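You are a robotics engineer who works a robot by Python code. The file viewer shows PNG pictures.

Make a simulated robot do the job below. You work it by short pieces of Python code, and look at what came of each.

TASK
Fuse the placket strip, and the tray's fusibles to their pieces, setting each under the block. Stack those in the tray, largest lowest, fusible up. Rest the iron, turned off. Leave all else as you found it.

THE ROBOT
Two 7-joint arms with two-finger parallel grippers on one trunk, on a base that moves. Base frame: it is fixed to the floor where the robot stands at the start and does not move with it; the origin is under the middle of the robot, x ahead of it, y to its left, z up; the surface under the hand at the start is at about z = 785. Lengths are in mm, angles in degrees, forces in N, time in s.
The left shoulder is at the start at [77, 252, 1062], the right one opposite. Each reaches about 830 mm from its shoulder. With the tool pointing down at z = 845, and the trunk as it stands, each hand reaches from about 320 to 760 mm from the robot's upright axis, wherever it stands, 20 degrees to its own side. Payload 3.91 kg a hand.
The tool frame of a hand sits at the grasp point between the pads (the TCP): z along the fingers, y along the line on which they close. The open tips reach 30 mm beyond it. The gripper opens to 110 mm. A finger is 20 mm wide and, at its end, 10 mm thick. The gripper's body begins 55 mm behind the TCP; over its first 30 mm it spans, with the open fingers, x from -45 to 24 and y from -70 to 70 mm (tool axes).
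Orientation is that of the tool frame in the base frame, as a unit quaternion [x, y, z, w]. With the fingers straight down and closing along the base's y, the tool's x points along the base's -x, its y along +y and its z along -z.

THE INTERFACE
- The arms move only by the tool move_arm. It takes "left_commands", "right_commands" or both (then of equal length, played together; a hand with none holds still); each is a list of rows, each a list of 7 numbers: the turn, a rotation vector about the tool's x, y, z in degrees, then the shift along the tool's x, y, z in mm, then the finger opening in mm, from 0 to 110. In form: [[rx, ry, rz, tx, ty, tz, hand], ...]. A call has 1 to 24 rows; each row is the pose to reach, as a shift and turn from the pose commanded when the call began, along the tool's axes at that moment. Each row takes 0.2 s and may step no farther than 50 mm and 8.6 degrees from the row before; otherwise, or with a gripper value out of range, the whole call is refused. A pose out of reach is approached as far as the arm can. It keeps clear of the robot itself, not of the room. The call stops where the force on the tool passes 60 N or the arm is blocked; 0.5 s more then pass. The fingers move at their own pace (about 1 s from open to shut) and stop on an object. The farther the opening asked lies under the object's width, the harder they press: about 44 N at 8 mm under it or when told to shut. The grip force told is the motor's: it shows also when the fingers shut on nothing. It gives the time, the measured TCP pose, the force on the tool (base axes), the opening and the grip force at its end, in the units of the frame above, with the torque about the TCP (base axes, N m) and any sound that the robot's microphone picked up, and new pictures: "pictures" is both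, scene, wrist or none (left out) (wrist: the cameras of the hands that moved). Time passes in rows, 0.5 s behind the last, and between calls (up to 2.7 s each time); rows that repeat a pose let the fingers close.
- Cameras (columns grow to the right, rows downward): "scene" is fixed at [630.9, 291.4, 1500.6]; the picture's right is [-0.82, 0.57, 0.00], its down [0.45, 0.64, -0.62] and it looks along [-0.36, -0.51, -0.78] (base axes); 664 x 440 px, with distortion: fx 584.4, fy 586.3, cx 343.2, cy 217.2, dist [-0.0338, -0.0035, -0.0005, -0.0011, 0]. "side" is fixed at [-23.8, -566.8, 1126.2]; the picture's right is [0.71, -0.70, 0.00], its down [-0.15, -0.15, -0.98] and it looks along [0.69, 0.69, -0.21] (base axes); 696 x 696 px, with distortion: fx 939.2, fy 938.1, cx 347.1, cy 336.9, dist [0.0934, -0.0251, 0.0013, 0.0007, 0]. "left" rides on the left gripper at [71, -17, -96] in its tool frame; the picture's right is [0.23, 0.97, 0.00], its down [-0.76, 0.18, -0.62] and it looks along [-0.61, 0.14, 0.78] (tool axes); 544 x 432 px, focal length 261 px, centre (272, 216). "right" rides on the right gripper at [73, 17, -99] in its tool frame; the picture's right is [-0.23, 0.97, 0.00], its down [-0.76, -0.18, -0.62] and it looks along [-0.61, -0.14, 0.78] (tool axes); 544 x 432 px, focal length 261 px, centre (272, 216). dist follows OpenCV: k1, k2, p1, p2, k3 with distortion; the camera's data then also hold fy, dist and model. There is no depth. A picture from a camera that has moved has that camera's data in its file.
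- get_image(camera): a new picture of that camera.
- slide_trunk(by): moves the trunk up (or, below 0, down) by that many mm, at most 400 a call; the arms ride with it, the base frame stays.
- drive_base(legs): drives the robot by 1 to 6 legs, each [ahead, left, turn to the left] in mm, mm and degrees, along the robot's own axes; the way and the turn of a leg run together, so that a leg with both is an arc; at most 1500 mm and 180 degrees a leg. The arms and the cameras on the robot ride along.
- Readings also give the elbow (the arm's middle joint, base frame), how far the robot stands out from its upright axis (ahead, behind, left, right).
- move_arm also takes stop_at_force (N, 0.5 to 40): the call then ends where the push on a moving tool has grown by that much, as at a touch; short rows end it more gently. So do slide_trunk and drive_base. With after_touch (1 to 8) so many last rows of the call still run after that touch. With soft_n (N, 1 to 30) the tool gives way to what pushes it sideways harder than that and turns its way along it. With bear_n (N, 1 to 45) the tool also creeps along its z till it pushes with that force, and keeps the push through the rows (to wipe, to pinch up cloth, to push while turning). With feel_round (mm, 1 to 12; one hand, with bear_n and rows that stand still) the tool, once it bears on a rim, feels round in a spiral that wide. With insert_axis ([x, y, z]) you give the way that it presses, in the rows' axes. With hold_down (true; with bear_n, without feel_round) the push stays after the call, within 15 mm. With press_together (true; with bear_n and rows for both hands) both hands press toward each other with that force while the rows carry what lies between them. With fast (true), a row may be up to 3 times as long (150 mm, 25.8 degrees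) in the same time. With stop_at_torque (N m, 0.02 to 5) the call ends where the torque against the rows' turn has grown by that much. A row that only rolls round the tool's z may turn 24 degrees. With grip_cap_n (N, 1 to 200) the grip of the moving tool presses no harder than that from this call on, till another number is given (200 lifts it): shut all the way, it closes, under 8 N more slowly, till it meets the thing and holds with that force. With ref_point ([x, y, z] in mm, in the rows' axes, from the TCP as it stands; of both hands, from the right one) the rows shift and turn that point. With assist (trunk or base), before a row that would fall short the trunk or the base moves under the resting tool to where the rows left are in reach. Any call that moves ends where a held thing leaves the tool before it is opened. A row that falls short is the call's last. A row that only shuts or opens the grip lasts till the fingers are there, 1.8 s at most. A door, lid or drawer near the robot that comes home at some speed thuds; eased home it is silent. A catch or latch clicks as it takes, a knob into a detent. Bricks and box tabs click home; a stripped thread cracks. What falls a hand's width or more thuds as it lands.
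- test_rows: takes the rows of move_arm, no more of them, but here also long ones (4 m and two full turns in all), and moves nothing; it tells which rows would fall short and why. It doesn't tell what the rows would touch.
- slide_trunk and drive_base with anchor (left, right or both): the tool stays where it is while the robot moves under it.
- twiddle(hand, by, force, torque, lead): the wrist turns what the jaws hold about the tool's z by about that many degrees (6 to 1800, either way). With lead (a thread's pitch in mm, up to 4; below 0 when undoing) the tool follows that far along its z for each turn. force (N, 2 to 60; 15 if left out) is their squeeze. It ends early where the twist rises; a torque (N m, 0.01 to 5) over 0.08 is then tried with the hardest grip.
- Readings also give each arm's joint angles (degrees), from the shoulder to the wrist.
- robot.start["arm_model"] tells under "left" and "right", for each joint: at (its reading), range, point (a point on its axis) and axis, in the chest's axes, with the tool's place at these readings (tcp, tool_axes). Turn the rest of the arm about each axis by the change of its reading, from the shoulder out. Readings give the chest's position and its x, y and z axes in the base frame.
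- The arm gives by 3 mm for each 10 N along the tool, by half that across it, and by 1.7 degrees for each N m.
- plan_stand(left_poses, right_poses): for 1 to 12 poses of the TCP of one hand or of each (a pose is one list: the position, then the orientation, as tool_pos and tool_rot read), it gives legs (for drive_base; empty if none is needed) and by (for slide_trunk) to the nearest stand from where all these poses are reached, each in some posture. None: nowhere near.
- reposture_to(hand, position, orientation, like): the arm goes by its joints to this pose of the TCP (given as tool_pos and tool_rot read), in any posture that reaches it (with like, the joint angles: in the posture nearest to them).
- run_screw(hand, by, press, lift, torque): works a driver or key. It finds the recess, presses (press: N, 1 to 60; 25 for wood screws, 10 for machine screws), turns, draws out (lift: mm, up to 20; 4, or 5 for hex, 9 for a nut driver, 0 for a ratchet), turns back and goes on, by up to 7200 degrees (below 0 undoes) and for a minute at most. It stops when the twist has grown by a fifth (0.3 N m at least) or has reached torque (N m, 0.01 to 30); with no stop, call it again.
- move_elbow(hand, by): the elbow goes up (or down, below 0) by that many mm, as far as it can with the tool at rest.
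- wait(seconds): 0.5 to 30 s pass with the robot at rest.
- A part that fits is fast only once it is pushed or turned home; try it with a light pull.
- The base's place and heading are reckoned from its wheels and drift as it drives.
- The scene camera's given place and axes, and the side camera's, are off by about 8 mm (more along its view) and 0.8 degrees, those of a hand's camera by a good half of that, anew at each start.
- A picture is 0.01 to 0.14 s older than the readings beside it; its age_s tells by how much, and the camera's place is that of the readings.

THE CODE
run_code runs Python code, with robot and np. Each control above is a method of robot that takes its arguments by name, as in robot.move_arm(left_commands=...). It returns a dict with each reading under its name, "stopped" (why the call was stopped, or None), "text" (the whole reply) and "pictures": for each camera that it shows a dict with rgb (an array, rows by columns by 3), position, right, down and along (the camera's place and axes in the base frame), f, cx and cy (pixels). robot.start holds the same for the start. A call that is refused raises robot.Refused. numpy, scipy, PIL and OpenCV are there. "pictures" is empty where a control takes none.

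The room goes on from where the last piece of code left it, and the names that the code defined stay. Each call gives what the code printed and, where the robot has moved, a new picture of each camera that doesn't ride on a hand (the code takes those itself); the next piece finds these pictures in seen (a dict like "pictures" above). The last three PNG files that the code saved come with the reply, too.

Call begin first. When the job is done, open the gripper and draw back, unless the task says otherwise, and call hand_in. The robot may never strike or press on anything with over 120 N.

Request:
begin()

```text
The code runs in /workdir/runs/start0.
time_s: 0.0
left_tool_pos: [472.1, 160.1, 1058.2]
left_tool_rot: [-0.002, 1.0, 0.0, -0.001]
left_wrist_force: [-1.2, 0.7, -0.1]
left_wrist_torque: [0.02, 0.0, 0.0]
left_gripper_width: 109.9
left_grip_force: 0.0
left_joint angles: [131.6, 34.7, -69.2, 102.9, 104.3, -113.3, 72.7]
left_elbow: [358.4, 417.3, 1119.7]
right_tool_pos: [455.7, -216.3, 1029.1]
right_tool_rot: [0.0, 1.0, 0.0, 0.0]
right_wrist_force: [-0.2, 0.4, 0.9]
right_wrist_torque: [-0.02, -0.02, -0.01]
right_gripper_width: 110.0
right_grip_force: 0.0
right_joint angles: [123.7, 44.2, -63.4, 111.3, -78.2, 115.2, -110.0]
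right_elbow: [331.6, -466.3, 1081.5]
trunk travel left (down, up): [-325.0, 189.0]
robot x, y, heading: [-1.6, -0.5, -0.2]
stands out: [519.0, 311.0, 492.0, 540.0]
chest position: [59.8, 1.0, 1073.0]
chest axes: [[0.8457, 0.0, -0.5337], [0.0, 1.0, 0.0], [0.5337, 0.0, 0.8457]]
at 0 s; pictures: scene, side
```

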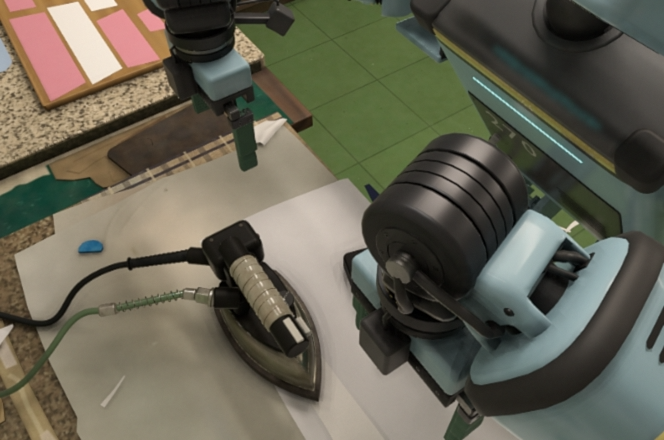

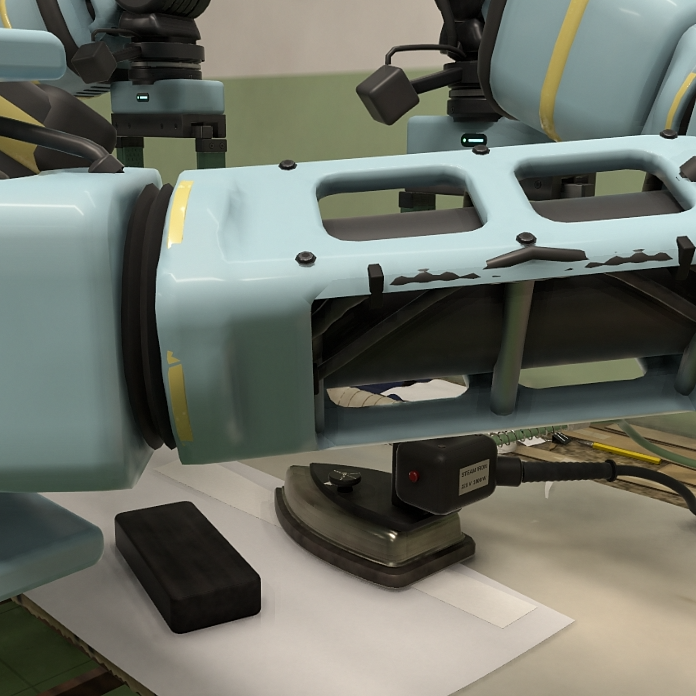

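```python
from PIL import Image
import json
def save(p,name,scale=2):
    im=Image.fromarray(p['rgb'])
    if scale!=1: im=im.resize((int(im.width*scale),int(im.height*scale)),Image.LANCZOS)
    im.save(name)
print(robot.start.keys())
L=robot.get_image(camera='left'); R=robot.get_image(camera='right')
print(L.keys()); print(L['text'])
pl=L['pictures']['left']; pr=R['pictures']['right']
print({k:v for k,v in pl.items() if k!='rgb'})
print({k:v for k,v in pr.items() if k!='rgb'})
save(pl,'l.png'); save(pr,'r.png')
print(robot.start['arm_model'])
```

```text
dict_keys(['stopped', 'text', 'time_s', 'left_tool_pos', 'left_tool_rot', 'left_wrist_force', 'left_wrist_torque', 'left_gripper_width', 'left_grip_force', 'left_joint angles', 'left_elbow', 'right_tool_pos', 'right_tool_rot', 'right_wrist_force', 'right_wrist_torque', 'right_gripper_width', 'right_grip_force', 'right_joint angles', 'right_elbow', 'trunk travel left (down, up)', 'robot x, y, heading', 'stands out', 'chest position', 'chest axes', 'pictures', 'arm_model'])
dict_keys(['stopped', 'text', 'taken', 'pictures'])
taken
{'position': array([ 402.8,  145.9, 1154.6]), 'right': array([-2.283e-01,  9.736e-01,  1.000e-04]), 'down': array([0.7614, 0.1784, 0.6233]), 'along': array([ 0.6068,  0.1424, -0.782 ]), 'f': 260.9, 'cx': 272.0, 'cy': 216.0, 'age_s': 0.027}
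{'position': array([ 381.1, -197.4, 1128.4]), 'right': array([2.273e-01, 9.738e-01, 2.000e-04]), 'down': array([ 0.761 , -0.1778,  0.6239]), 'along': array([ 0.6076, -0.1416, -0.7815]), 'f': 260.9, 'cx': 272.0, 'cy': 216.0, 'age_s': 0.051}
{'left': {'at': [131.56, 34.66, -69.16, 102.86, 104.33, -113.33, 72.71], 'range': [[-66.0, 170.0], [-23.0, 147.0], [-147.0, 147.0], [2.0, 144.0], [-164.0, 164.0], [-115.0, 115.0], [-172.0, 172.0]], 'point': [[20.0, 182.0, 0.0], [20.0, 252.0, 0.0], [81.5, 308.8, 54.5], [229.7, 418.2, 200.2], [250.8, 343.6, 267.6], [255.1, 160.6, 368.3], [284.5, 160.6, 321.8]], 'axis': [[0.0, -1.0, 0.0], [-0.6633, 0.0, 0.7483], [-0.6155, -0.5687, -0.5456], [0.7714, -0.2927, -0.5651], [-0.0207, 0.876, -0.4819], [-0.8072, -0.299, -0.5089], [-0.5335, 0.0005, 0.8458]], 'slides': [False, False, False, False, False, False, False], 'tcp': [356.5, 160.5, 207.6], 'tool_axes': [[-0.8458, -0.0019, -0.5335], [-0.0013, 1.0, -0.0014], [0.5335, -0.0005, -0.8458]]}, 'right': {'at': [123.69, 44.15, -63.38, 111.31, -78.23, 115.16, -109.97], 'range': [[-66.0, 170.0], [-23.0, 147.0], [-147.0, 147.0], [2.0, 144.0], [-164.0, 164.0], [-115.0, 115.0], [-172.0, 172.0]], 'point': [[20.0, -182.0, 0.0], [20.0, -252.0, 0.0], [79.6, -321.5, 39.7], [226.8, -464.6, 154.0], [249.8, -393.4, 224.5], [256.9, -215.7, 334.1], [286.3, -215.7, 287.6]], 'axis': [[0.0, -1.0, 0.0], [0.5547, 0.0, -0.8321], [0.597, -0.6966, 0.398], [-0.7556, -0.3215, 0.5708], [0.0343, 0.8507, 0.5245], [-0.7946, 0.3416, -0.502], [0.5341, -0.0001, -0.8454]], 'slides': [False, False, False, False, False, False, False], 'tcp': [358.4, -215.7, 173.5], 'tool_axes': [[-0.8454, 0.0001, -0.5341], [0.0001, 1.0, 0.0], [0.5341, -0.0001, -0.8454]]}}
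at 0 s; pictures: l.png, r.png
```

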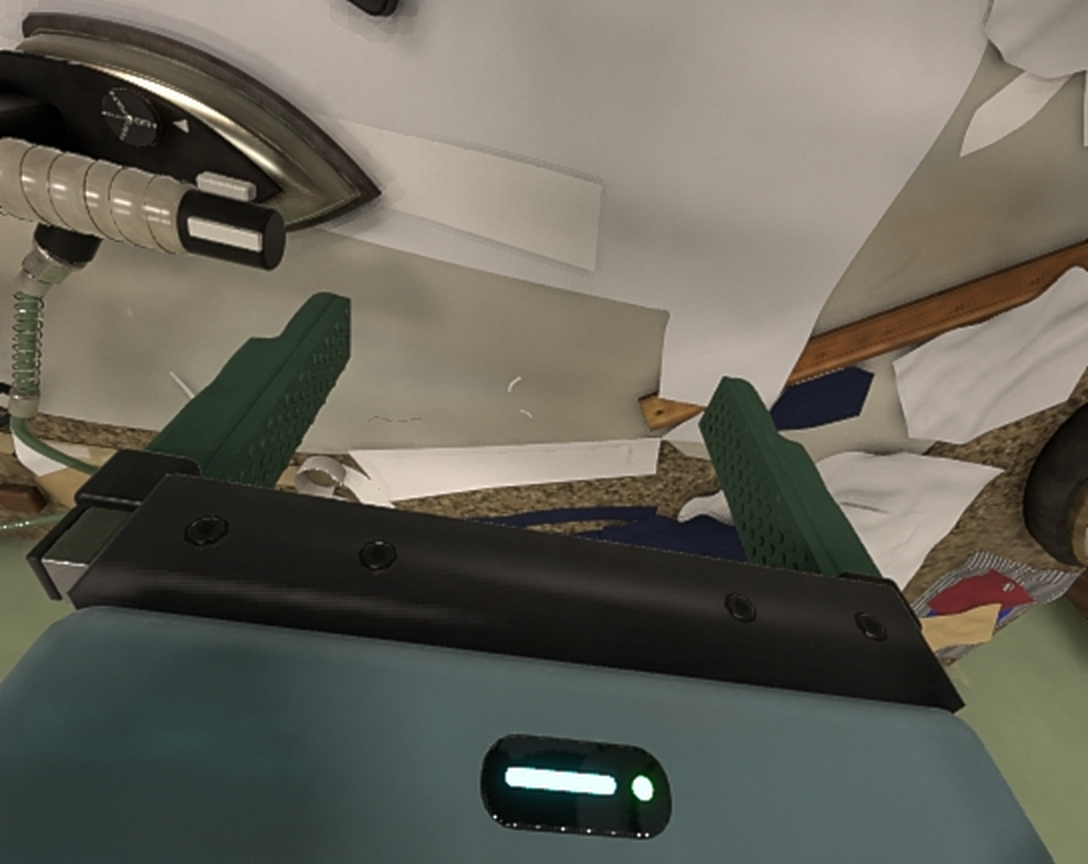

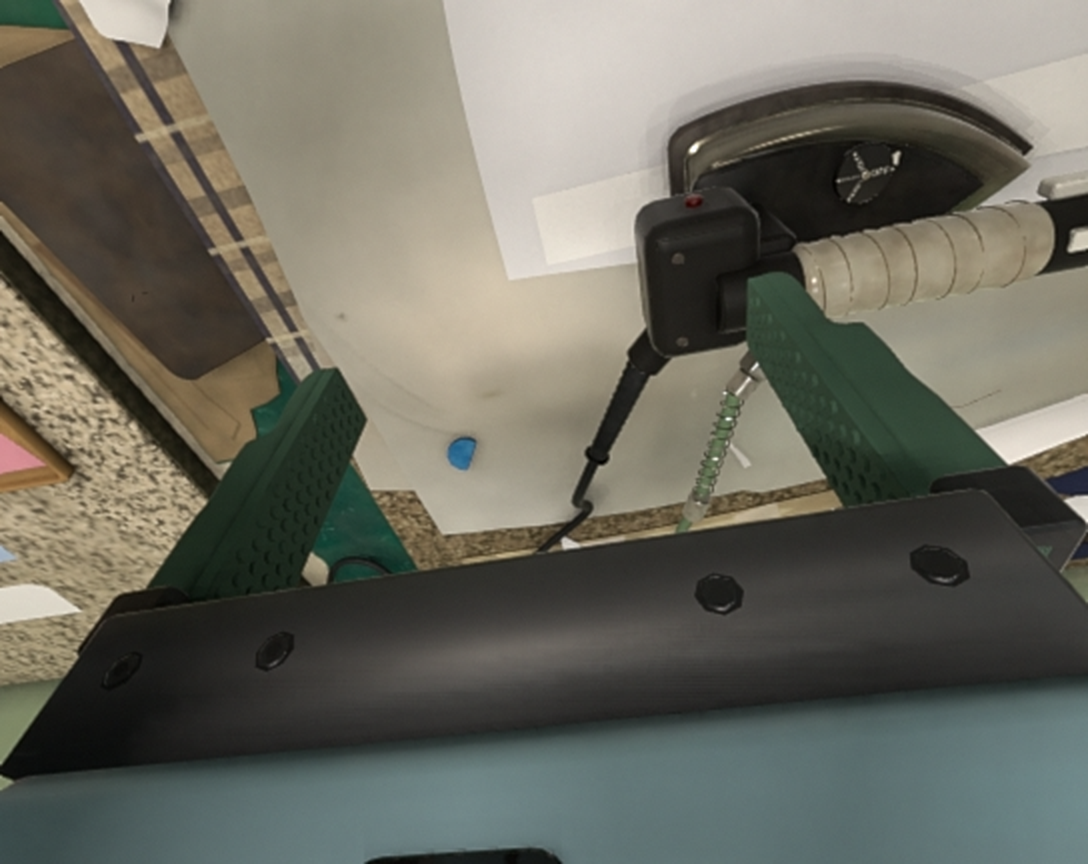

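```python
from scipy.spatial.transform import Rotation as Rot, Slerp
import cv2
np.set_printoptions(precision=1,suppress=True,linewidth=150)
S={'last':robot.start}
def upd(r):
    if 'left_tool_pos' in r: S['last']=r
    return r
def pose(h):
    r=S['last']; return np.array(r[h+'_tool_pos'],float), Rot.from_quat(r[h+'_tool_rot'])
def ray(p,u,v):
    fx=p['f']; fy=p.get('fy',fx)
    if 'dist' in p and p['dist'] is not None:
        K=np.array([[fx,0,p['cx']],[0,fy,p['cy']],[0,0,1.]])
        x,y=cv2.undistortPoints(np.array([[[u,v]]],float),K,np.array(p['dist'],float))[0,0]
    else: x=(u-p['cx'])/fx; y=(v-p['cy'])/fy
    d=np.array(p['along'])+x*np.array(p['right'])+y*np.array(p['down'])
    return np.array(p['position'],float), d/np.linalg.norm(d)
def onz(p,u,v,z):
    o,d=ray(p,u,v); return o+d*(z-o[2])/d[2]
def proj(p,P):
    P=np.atleast_2d(np.array(P,float))-np.array(p['position'])
    X=P@np.array(p['right']);Y=P@np.array(p['down']);Z=P@np.array(p['along'])
    x=X/Z;y=Y/Z
    if 'dist' in p and p['dist'] is not None:
        k1,k2,p1,p2,k3=p['dist']; r2=x*x+y*y; c=1+k1*r2+k2*r2**2+k3*r2**3
        x,y=x*c+2*p1*x*y+p2*(r2+2*x*x), y*c+p1*(r2+2*y*y)+2*p2*x*y
    return np.stack([x*p['f']+p['cx'],y*p.get('fy',p['f'])+p['cy']],1)
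def tri(obs):
    A=np.zeros((3,3));b=np.zeros(3);rs=[]
    for p,u,v in obs:
        o,d=ray(p,u,v);M=np.eye(3)-np.outer(d,d);A+=M;b+=M@o;rs.append((o,M))
    X=np.linalg.solve(A,b); return X,np.array([np.linalg.norm(M@(X-o)) for o,M in rs])
def ortho(p,z,x0,x1,y0,y1,s=2,name=None,grid=50):
    # top view: up=+x, left=+y
    xs=np.arange(x1,x0,-1/s); ys=np.arange(y1,y0,-1/s)
    Y,X=np.meshgrid(ys,xs)
    P=np.stack([X.ravel(),Y.ravel(),np.full(X.size,z)],1)
    uv=proj(p,P).astype(np.float32)
    bad=((P-np.array(p['position']))@np.array(p['along']))<=1
    uv[bad]=-10
    im=cv2.remap(p['rgb'],uv[:,0].reshape(X.shape),uv[:,1].reshape(X.shape),cv2.INTER_CUBIC)
    im=np.ascontiguousarray(im)
    if grid:
        for x in np.arange(np.ceil(x0/grid)*grid,x1,grid):
            r=int(round((x1-x)*s))
            for y in np.arange(np.ceil(y0/grid)*grid,y1,grid):
                c=int(round((y1-y)*s)); cv2.drawMarker(im,(c,r),(255,0,0),cv2.MARKER_CROSS,7,1)
            cv2.putText(im,str(int(x)),(2,r-2),cv2.FONT_HERSHEY_SIMPLEX,0.4,(255,255,0),1)
        for y in np.arange(np.ceil(y0/grid)*grid,y1,grid):
            c=int(round((y1-y)*s)); cv2.putText(im,str(int(y)),(c+2,12),cv2.FONT_HERSHEY_SIMPLEX,0.4,(255,255,0),1)
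    if name: Image.fromarray(im).save(name)
    return im
def crop(p,u0,v0,u1,v1,name,scale=4,rot=0):
    im=Image.fromarray(p['rgb']).crop((u0,v0,u1,v1)); im=im.resize((int(im.width*scale),int(im.height*scale)),Image.BICUBIC)
    if rot: im=im.rotate(rot,expand=True)
    im.save(name)
sc0=robot.start['pictures']['scene']; sd0=robot.start['pictures']['side']
print({k:v for k,v in sc0.items() if k!='rgb'})
ortho(sc0,785,100,900,-1000,400,s=1,name='o1.png',grid=100)
ortho(pl,785,200,1000,-300,700,s=1,name='o2.png',grid=100)
ortho(pr,785,200,1000,-900,200,s=1,name='o3.png',grid=100)
```

```text
{'position': array([ 630.9,  291.4, 1500.6]), 'right': array([-0.8,  0.6,  0. ]), 'down': array([ 0.4,  0.6, -0.6]), 'along': array([-0.4, -0.5, -0.8]), 'f': 584.4, 'cx': 343.2, 'cy': 217.2, 'fy': 586.3, 'dist': array([-0., -0., -0., -0.,  0.]), 'model': 'radial', 'age_s': 0.038}
at 0 s; pictures: o1.png, o2.png, o3.png
```

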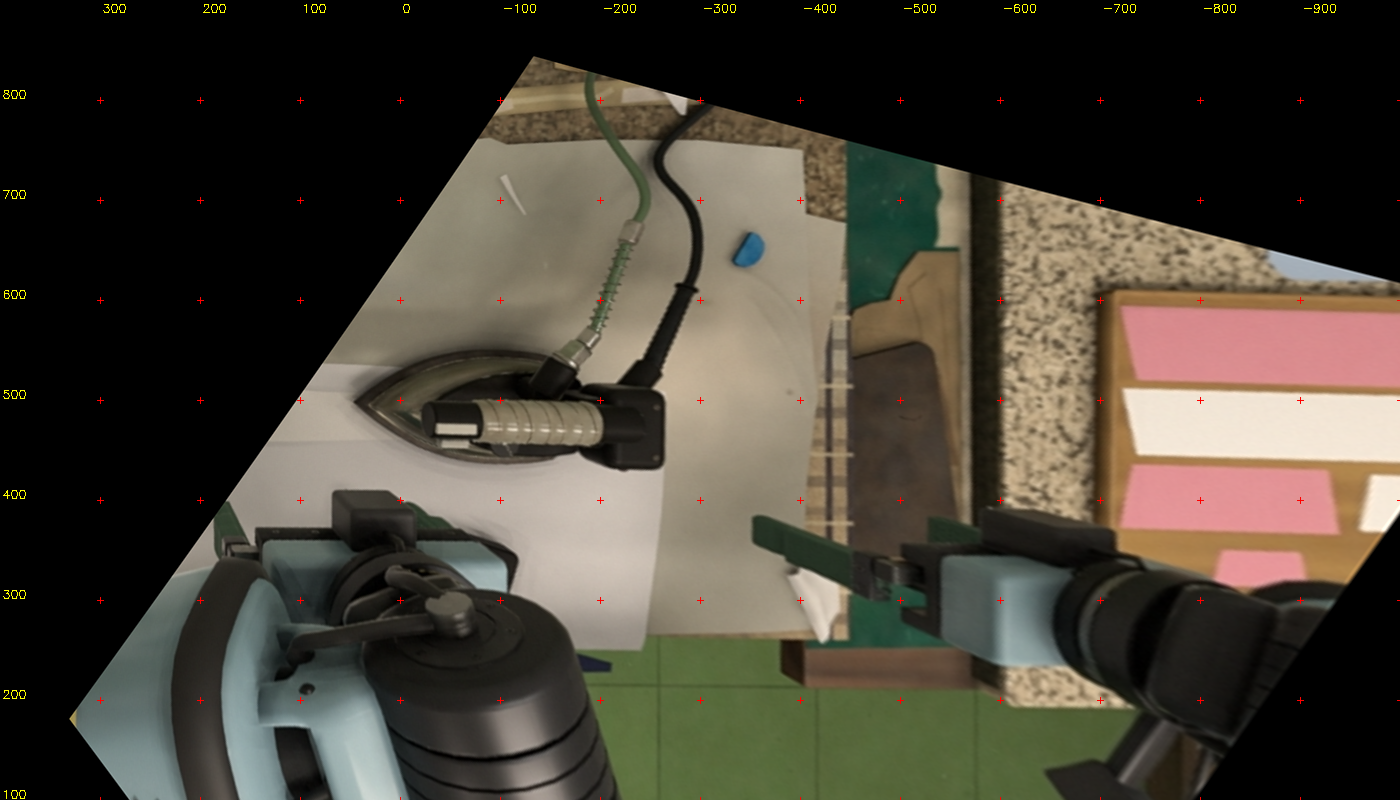

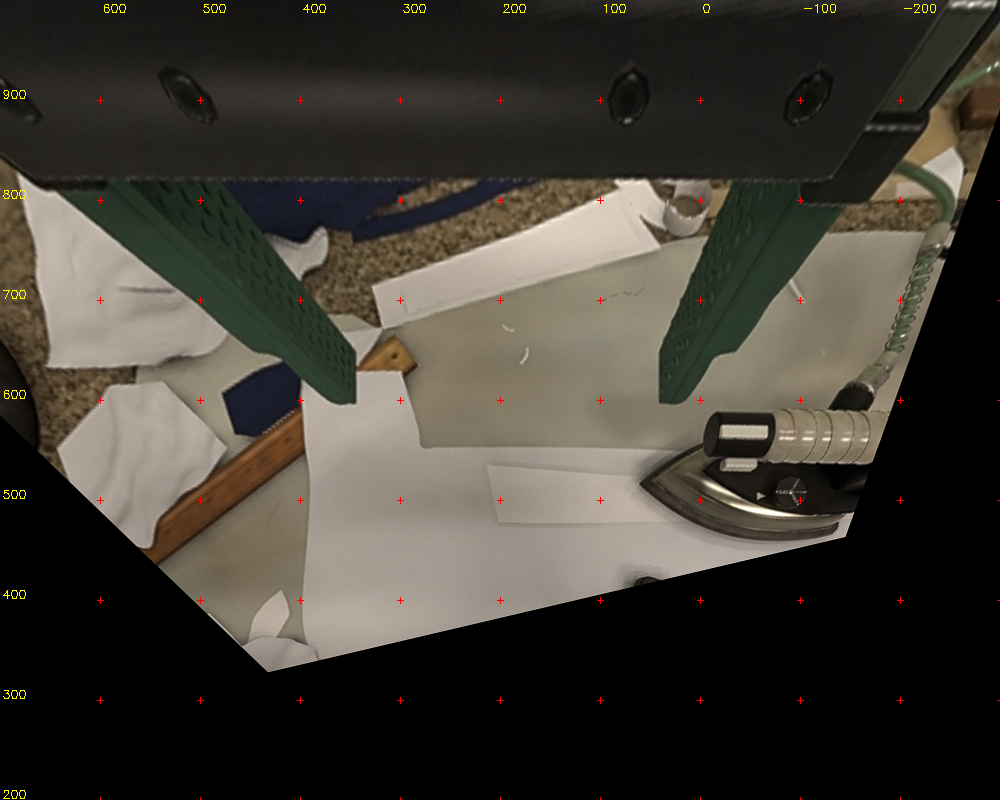

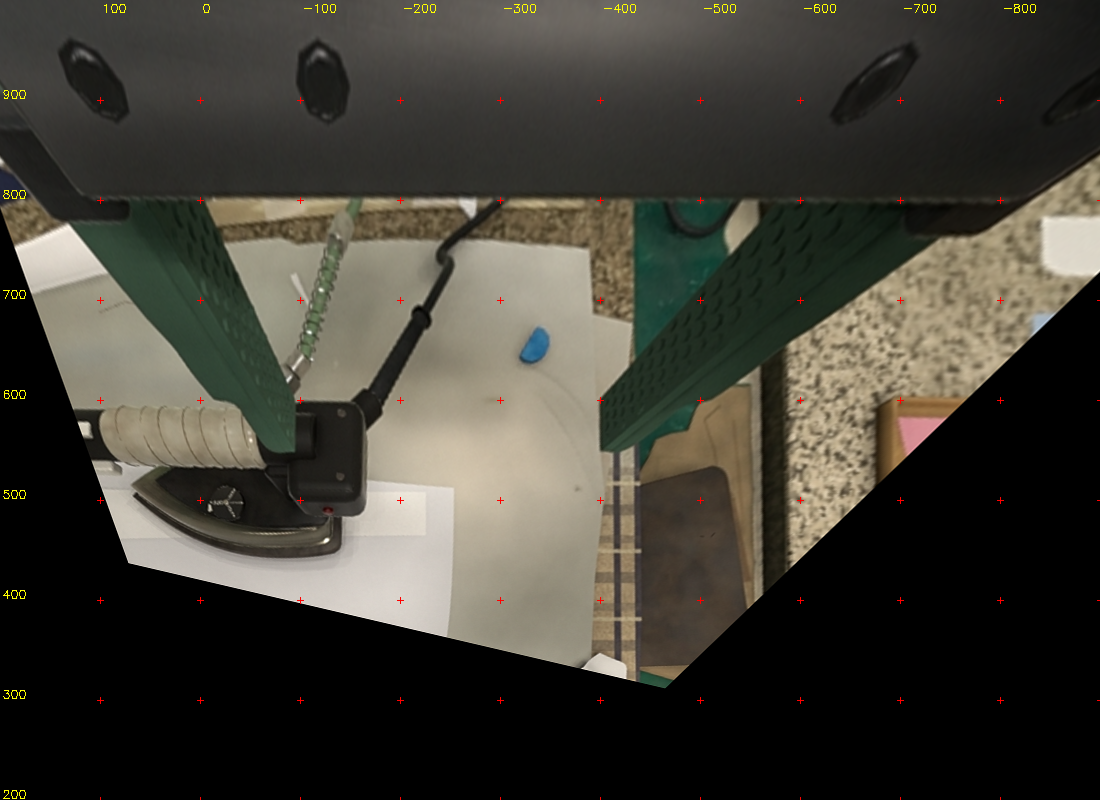

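```python
R0=Rot.from_quat([0,1,0,0])
def Rd(yaw=0,pitch=0,roll=0):
    # pitch>0: fingers lean forward (+x of the yawed frame); roll>0: fingers lean to +y
    return Rot.from_euler('z',yaw,degrees=True)*Rot.from_euler('y',-pitch,degrees=True)*Rot.from_euler('x',roll,degrees=True)*R0
G={'left':110.,'right':110.}
def rows_for(h,wps,step=40,astep=8,start=None):
    p0,r0=pose(h) if start is None else start
    rows=[];pc,rc,gc=p0,r0,G[h]
    for w in wps:
        p=pc if w[0] is None else np.array(w[0],float)
        r=rc if len(w)<2 or w[1] is None else w[1]
        g=gc if len(w)<3 or w[2] is None else w[2]
        dr=(rc.inv()*r).as_rotvec()
        n=max(1,int(np.ceil(np.linalg.norm(p-pc)/step-1e-6)),int(np.ceil(np.degrees(np.linalg.norm(dr))/astep-1e-6)))
        for i in range(1,n+1):
            t=i/n; pp=pc+(p-pc)*t; rr=rc*Rot.from_rotvec(dr*t)
            rows.append(list(np.degrees((r0.inv()*rr).as_rotvec()))+list(r0.inv().apply(pp-p0))+[float(g)])
        pc,rc,gc=p,r,g
    return [[float(x) for x in r] for r in rows],gc
def rebase(rows,last):
    rl=Rot.from_rotvec(np.radians(last[:3])); tl=np.array(last[3:6]); out=[]
    for r in rows:
        out.append([float(x) for x in list(np.degrees((rl.inv()*Rot.from_rotvec(np.radians(r[:3]))).as_rotvec()))+list(rl.inv().apply(np.array(r[3:6])-tl))+[r[6]]])
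    return out
def rep(h,r=None):
    r=r or S['last']
    p=np.array(r[h+'_tool_pos']); R=Rot.from_quat(r[h+'_tool_rot'])
    e=(R*R0.inv()).as_euler('ZYX',degrees=True)
    print(f"t={r['time_s']} {h} pos={p} yaw/pitch/roll={np.array([e[0],-e[1],e[2]])} F={np.array(r[h+'_wrist_force'])} T={r[h+'_wrist_torque']} w={r[h+'_gripper_width']} gf={r[h+'_grip_force']} stop={r['stopped']}")
    extra=[l for l in r['text'].split('\n') if not any(l.startswith(k) for k in ['time_s','left_','right_','trunk travel','robot x','stands out','chest '])]
    if extra and any(x.strip() for x in extra): print('   >>',' | '.join(extra))
def path(h,wps,step=40,astep=8,quiet=False,**kw):
    rows,g=rows_for(h,wps,step,astep)
    while rows:
        ch,rest=rows[:24],rows[24:]
        r=upd(robot.move_arm(**{h+'_commands':ch},**kw))
        G[h]=ch[-1][6]
        if r['stopped'] or not rest: break
        rows=rebase(rest,ch[-1])
    if not quiet or r['stopped']: rep(h,r)
    return r
def mv(h,p=None,R=None,g=None,**kw): return path(h,[(p,R,g)],**kw)
def test(h,wps):
    rows,g=rows_for(h,wps,step=4000,astep=170)
    r=robot.test_rows(**{h+'_commands':rows}); print(r['text']); return r
def pic(c): return robot.get_image(camera=c)['pictures'][c]
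def J(h): print(h,S['last'][h+'_joint angles'],'elbow',S['last'][h+'_elbow'],'chest',S['last']['chest position'],'base',S['last']['robot x, y, heading'])
test('right',[([420,-400,1150],Rd(-40)),([330,-620,1150],Rd(-70))])
test('left',[([420,350,1150],Rd(20))])
```

```text
right hand would fall short: row 1, 2 (row 1: joint 1, 6 at its end (1 is at the shoulder); short by 20.0 mm and 4.0 degrees; another posture of the arm reaches the last pose; with assist the robot looks for a place from which the rows are in reach)
every row is in reach
at 0 s; pictures: scene, side
```

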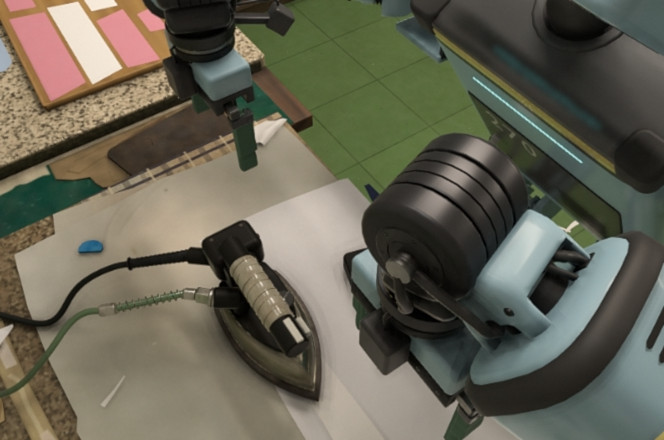

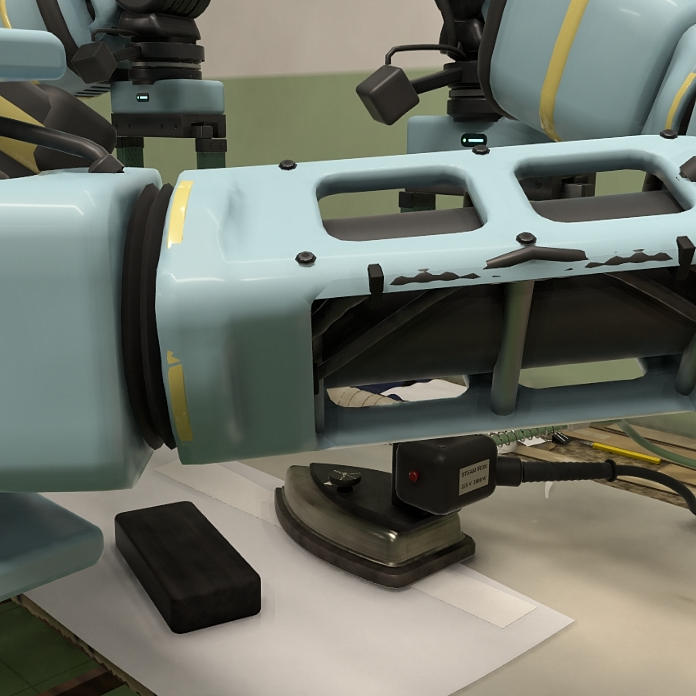

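```python
r=upd(robot.slide_trunk(by=120)); rep('right'); rep('left'); J('right'); print(r['chest axes'])
test('right',[([420,-400,1120],Rd(-40)),([330,-620,1120],Rd(-70))])
```

```text
t=2.0 right pos=[ 456.3 -217.  1147.1] yaw/pitch/roll=[ 0.  -0.1  0. ] F=[-0.2  0.2 -0.2] T=[-0.01, 0.02, 0.0] w=110.0 gf=0.1 stop=None
t=2.0 left pos=[ 473.6  160.6 1177.2] yaw/pitch/roll=[ 0.2 -0.1  0. ] F=[0.  0.1 0.2] T=[-0.01, 0.0, 0.03] w=109.9 gf=0.1 stop=None
right [112.6, 42.1, -64.0, 105.7, -81.5, 115.4, -114.3] elbow [315.7, -454.4, 1203.0] chest [31.6, 0.0, 1191.2] base [-1.5, -0.5, -0.2]
[[0.9293, 0.0, -0.3694], [0.0, 1.0, 0.0001], [0.3694, -0.0001, 0.9293]]
every row is in reach
at 2 s; pictures: scene, side
```

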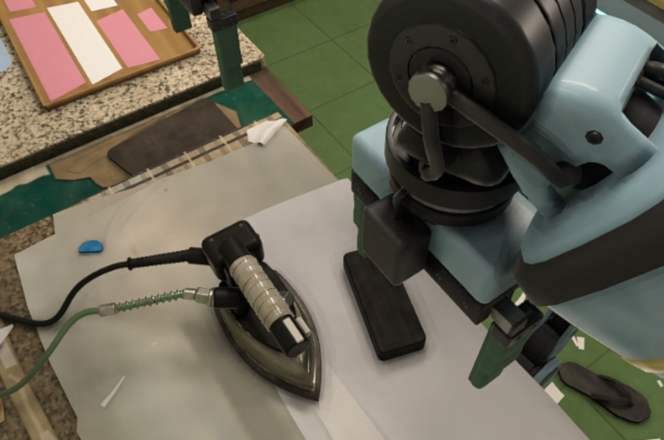

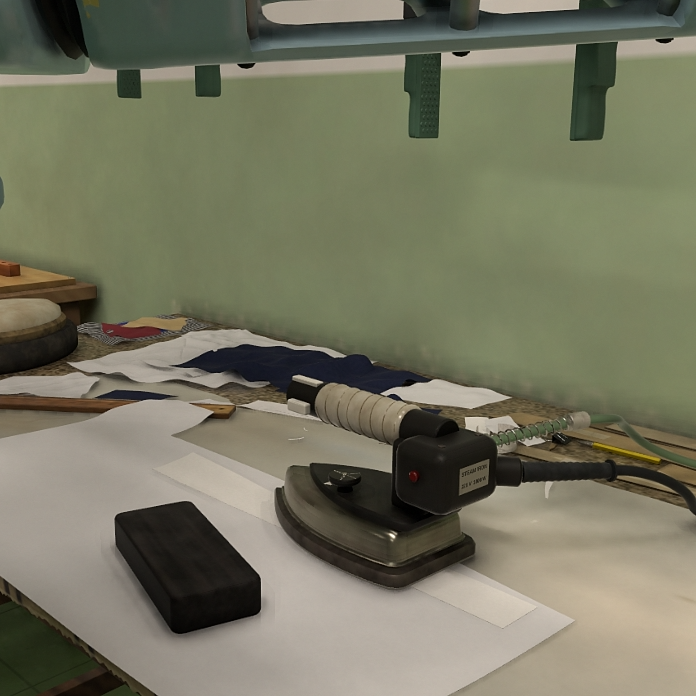

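```python
sc1=seen['scene']; sd1=seen['side']
mv('right',[420,-400,1120],Rd(-40)); a1=pic('right'); save(a1,'a1.png')
mv('right',[330,-620,1120],Rd(-70)); a2=pic('right'); save(a2,'a2.png')
J('right')
l1=pic('left'); save(l1,'l1.png')
```

```text
t=3.8 right pos=[ 420.2 -398.9 1121.2] yaw/pitch/roll=[-40.    0.1  -0.1] F=[ 1.3 -0.1 -0.2] T=[-0.02, -0.02, 0.01] w=110.0 gf=0.1 stop=None
   >> right joints allow a turn about the tool's z of: [270.0, -70.0]
t=5.5 right pos=[ 328.1 -620.6 1120. ] yaw/pitch/roll=[-70.   -0.1   0.1] F=[ 0.2  0.1 -0.1] T=[0.04, 0.04, 0.01] w=110.0 gf=0.1 stop=None
   >> right joints allow a turn about the tool's z of: [280.0, -60.0]
right [119.4, 95.6, -75.7, 94.5, -88.9, 112.2, -110.8] elbow [44.0, -588.0, 1192.6] chest [31.0, -0.6, 1192.3] base [-1.6, -0.5, -0.2]
at 5 s; pictures: scene, side, a1.png, a2.png, l1.png
```

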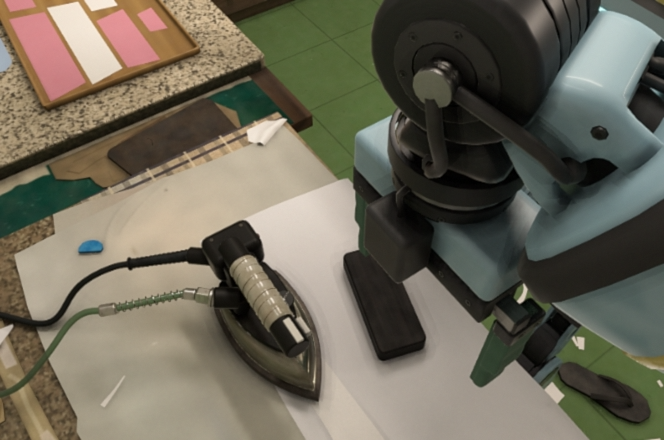

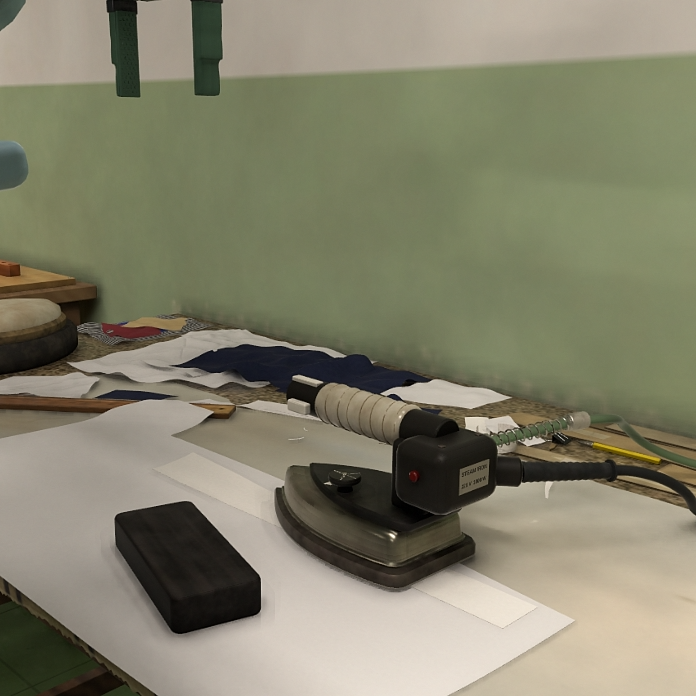

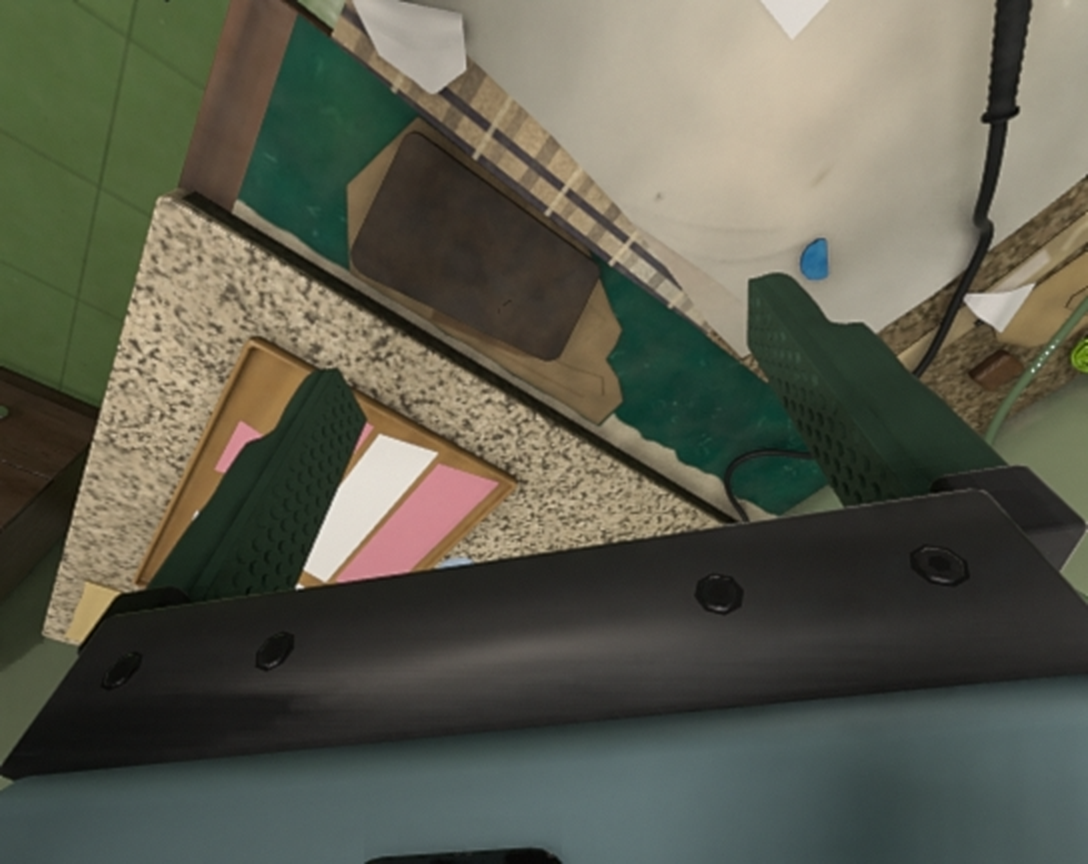

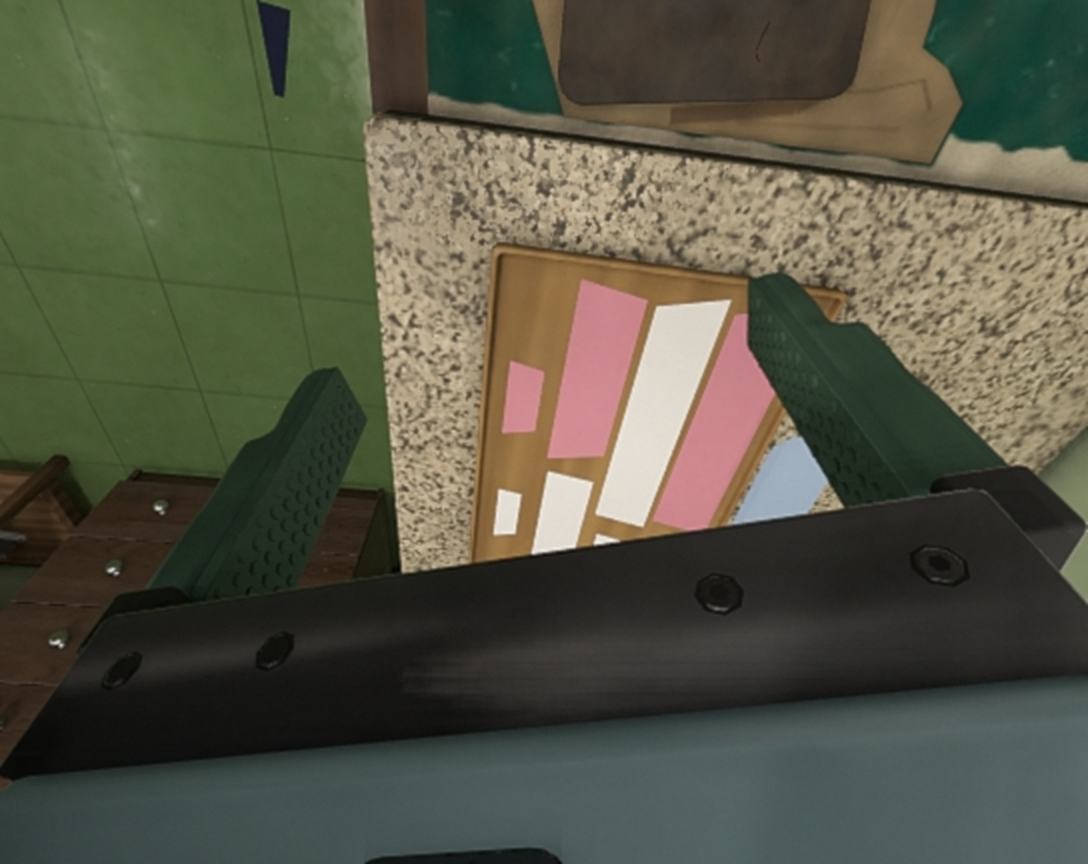

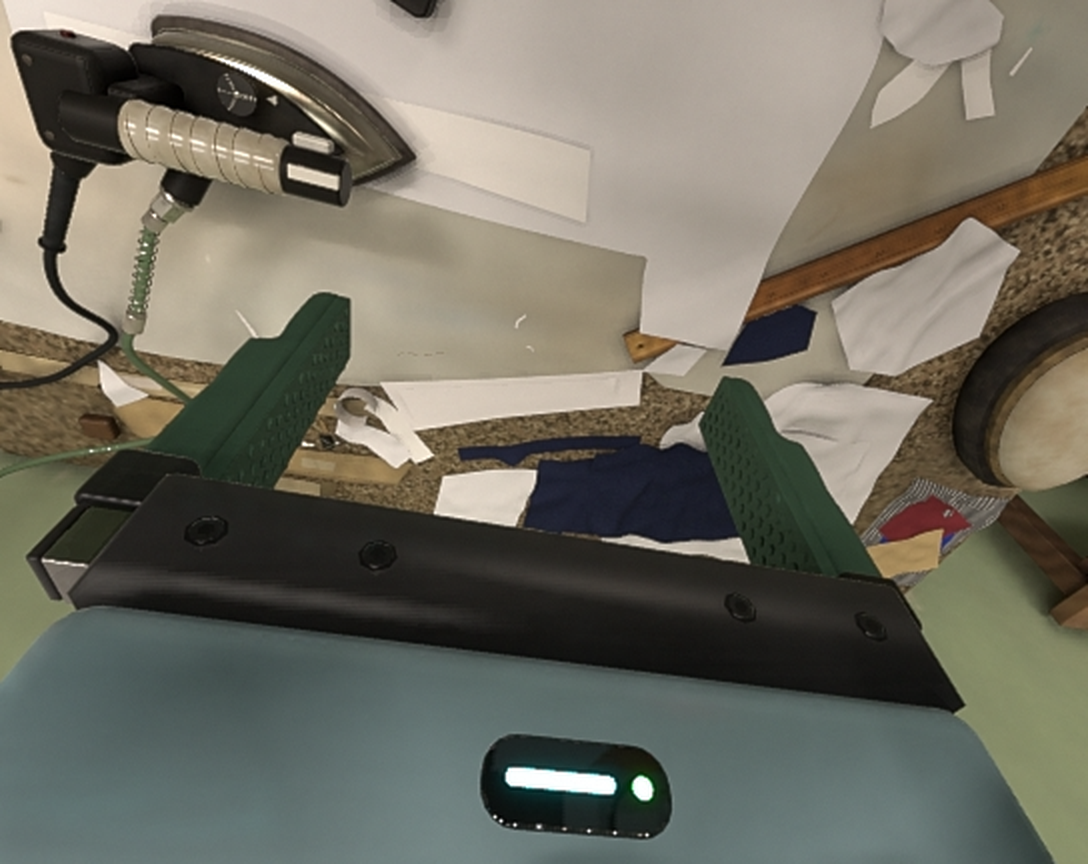

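```python
test('right',[([380,-780,1100],Rd(-80))])
test('right',[([400,-800,1080],Rd(-80,-10))])
test('right',[([420,-850,1080],Rd(-80,0))])
```

```text
every row is in reach
right hand would fall short: row 1 (row 1: the arm is stretched; short by 40.0 mm and 3.0 degrees; no clear posture reaches the last pose from here; it does with the base 71.0 mm ahead and -71.0 to the left; it does with the tool turned by [-17.0, -24.0, -4.0] degrees about the base axes; with assist the robot looks for a place from which the rows are in reach)
right hand would fall short: row 1 (row 1: the arm is stretched; short by 69.0 mm and 3.0 degrees; no clear posture reaches the last pose from here; it does with the base 0.0 mm ahead and -200.0 to the left; with assist the robot looks for a place from which the rows are in reach)
at 5 s; pictures: scene, side
```

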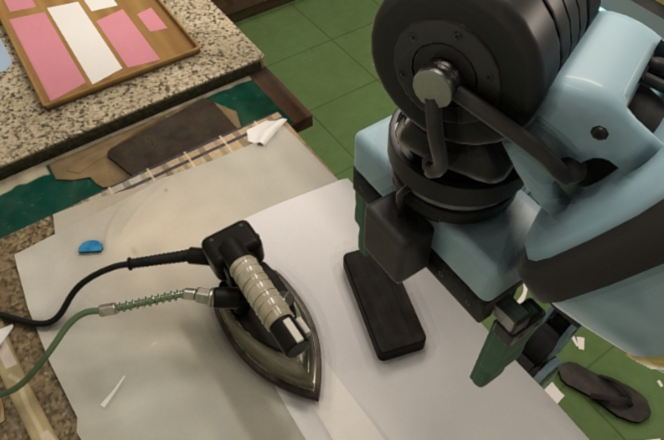

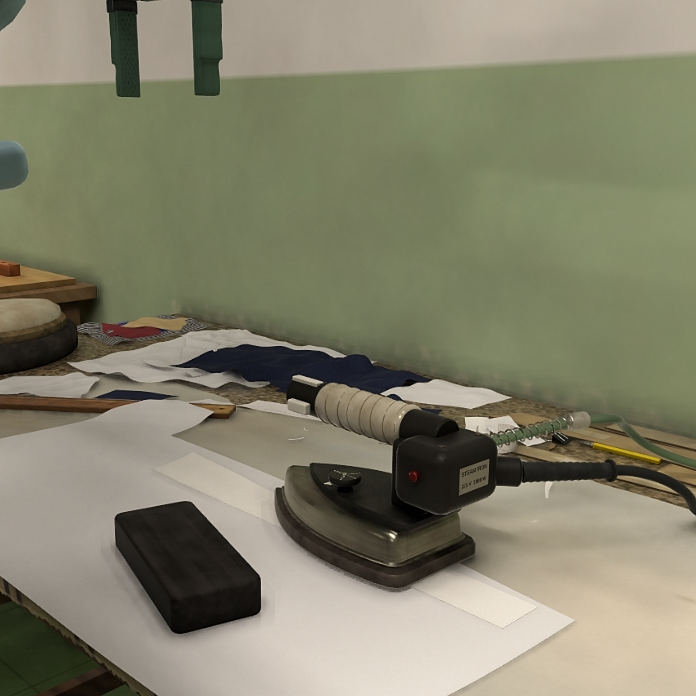

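```python
mv('right',[380,-780,1100],Rd(-80)); a3=pic('right'); save(a3,'a3.png')
mv('right',[380,-830,1130],Rd(-80,20)); a4=pic('right'); save(a4,'a4.png')
J('right')
ortho(a3,785,150,900,-1500,-600,s=1.3,name='o1.png',grid=100)
```

```text
t=7.0 right pos=[ 379.7 -779.7 1099. ] yaw/pitch/roll=[-79.9  -0.1   0.2] F=[-0.2  0.1 -0.1] T=[0.01, -0.02, 0.0] w=110.0 gf=0.2 stop=None
   >> right joints allow a turn about the tool's z of: [310.0, -30.0]
t=8.1 right pos=[ 382.3 -829.6 1131. ] yaw/pitch/roll=[-80.1  19.9  -0.1] F=[0.6 0.7 0.4] T=[0.0, 0.02, -0.01] w=110.0 gf=0.2 stop=None
   >> right joints allow a turn about the tool's z of: [310.0, -30.0]
right [125.3, 76.4, -80.0, 42.5, -119.5, 93.7, -138.8] elbow [151.2, -568.1, 1222.3] chest [30.9, 0.1, 1196.4] base [-1.6, -0.5, -0.2]
at 8 s; pictures: scene, side, a3.png, a4.png, o1.png
```

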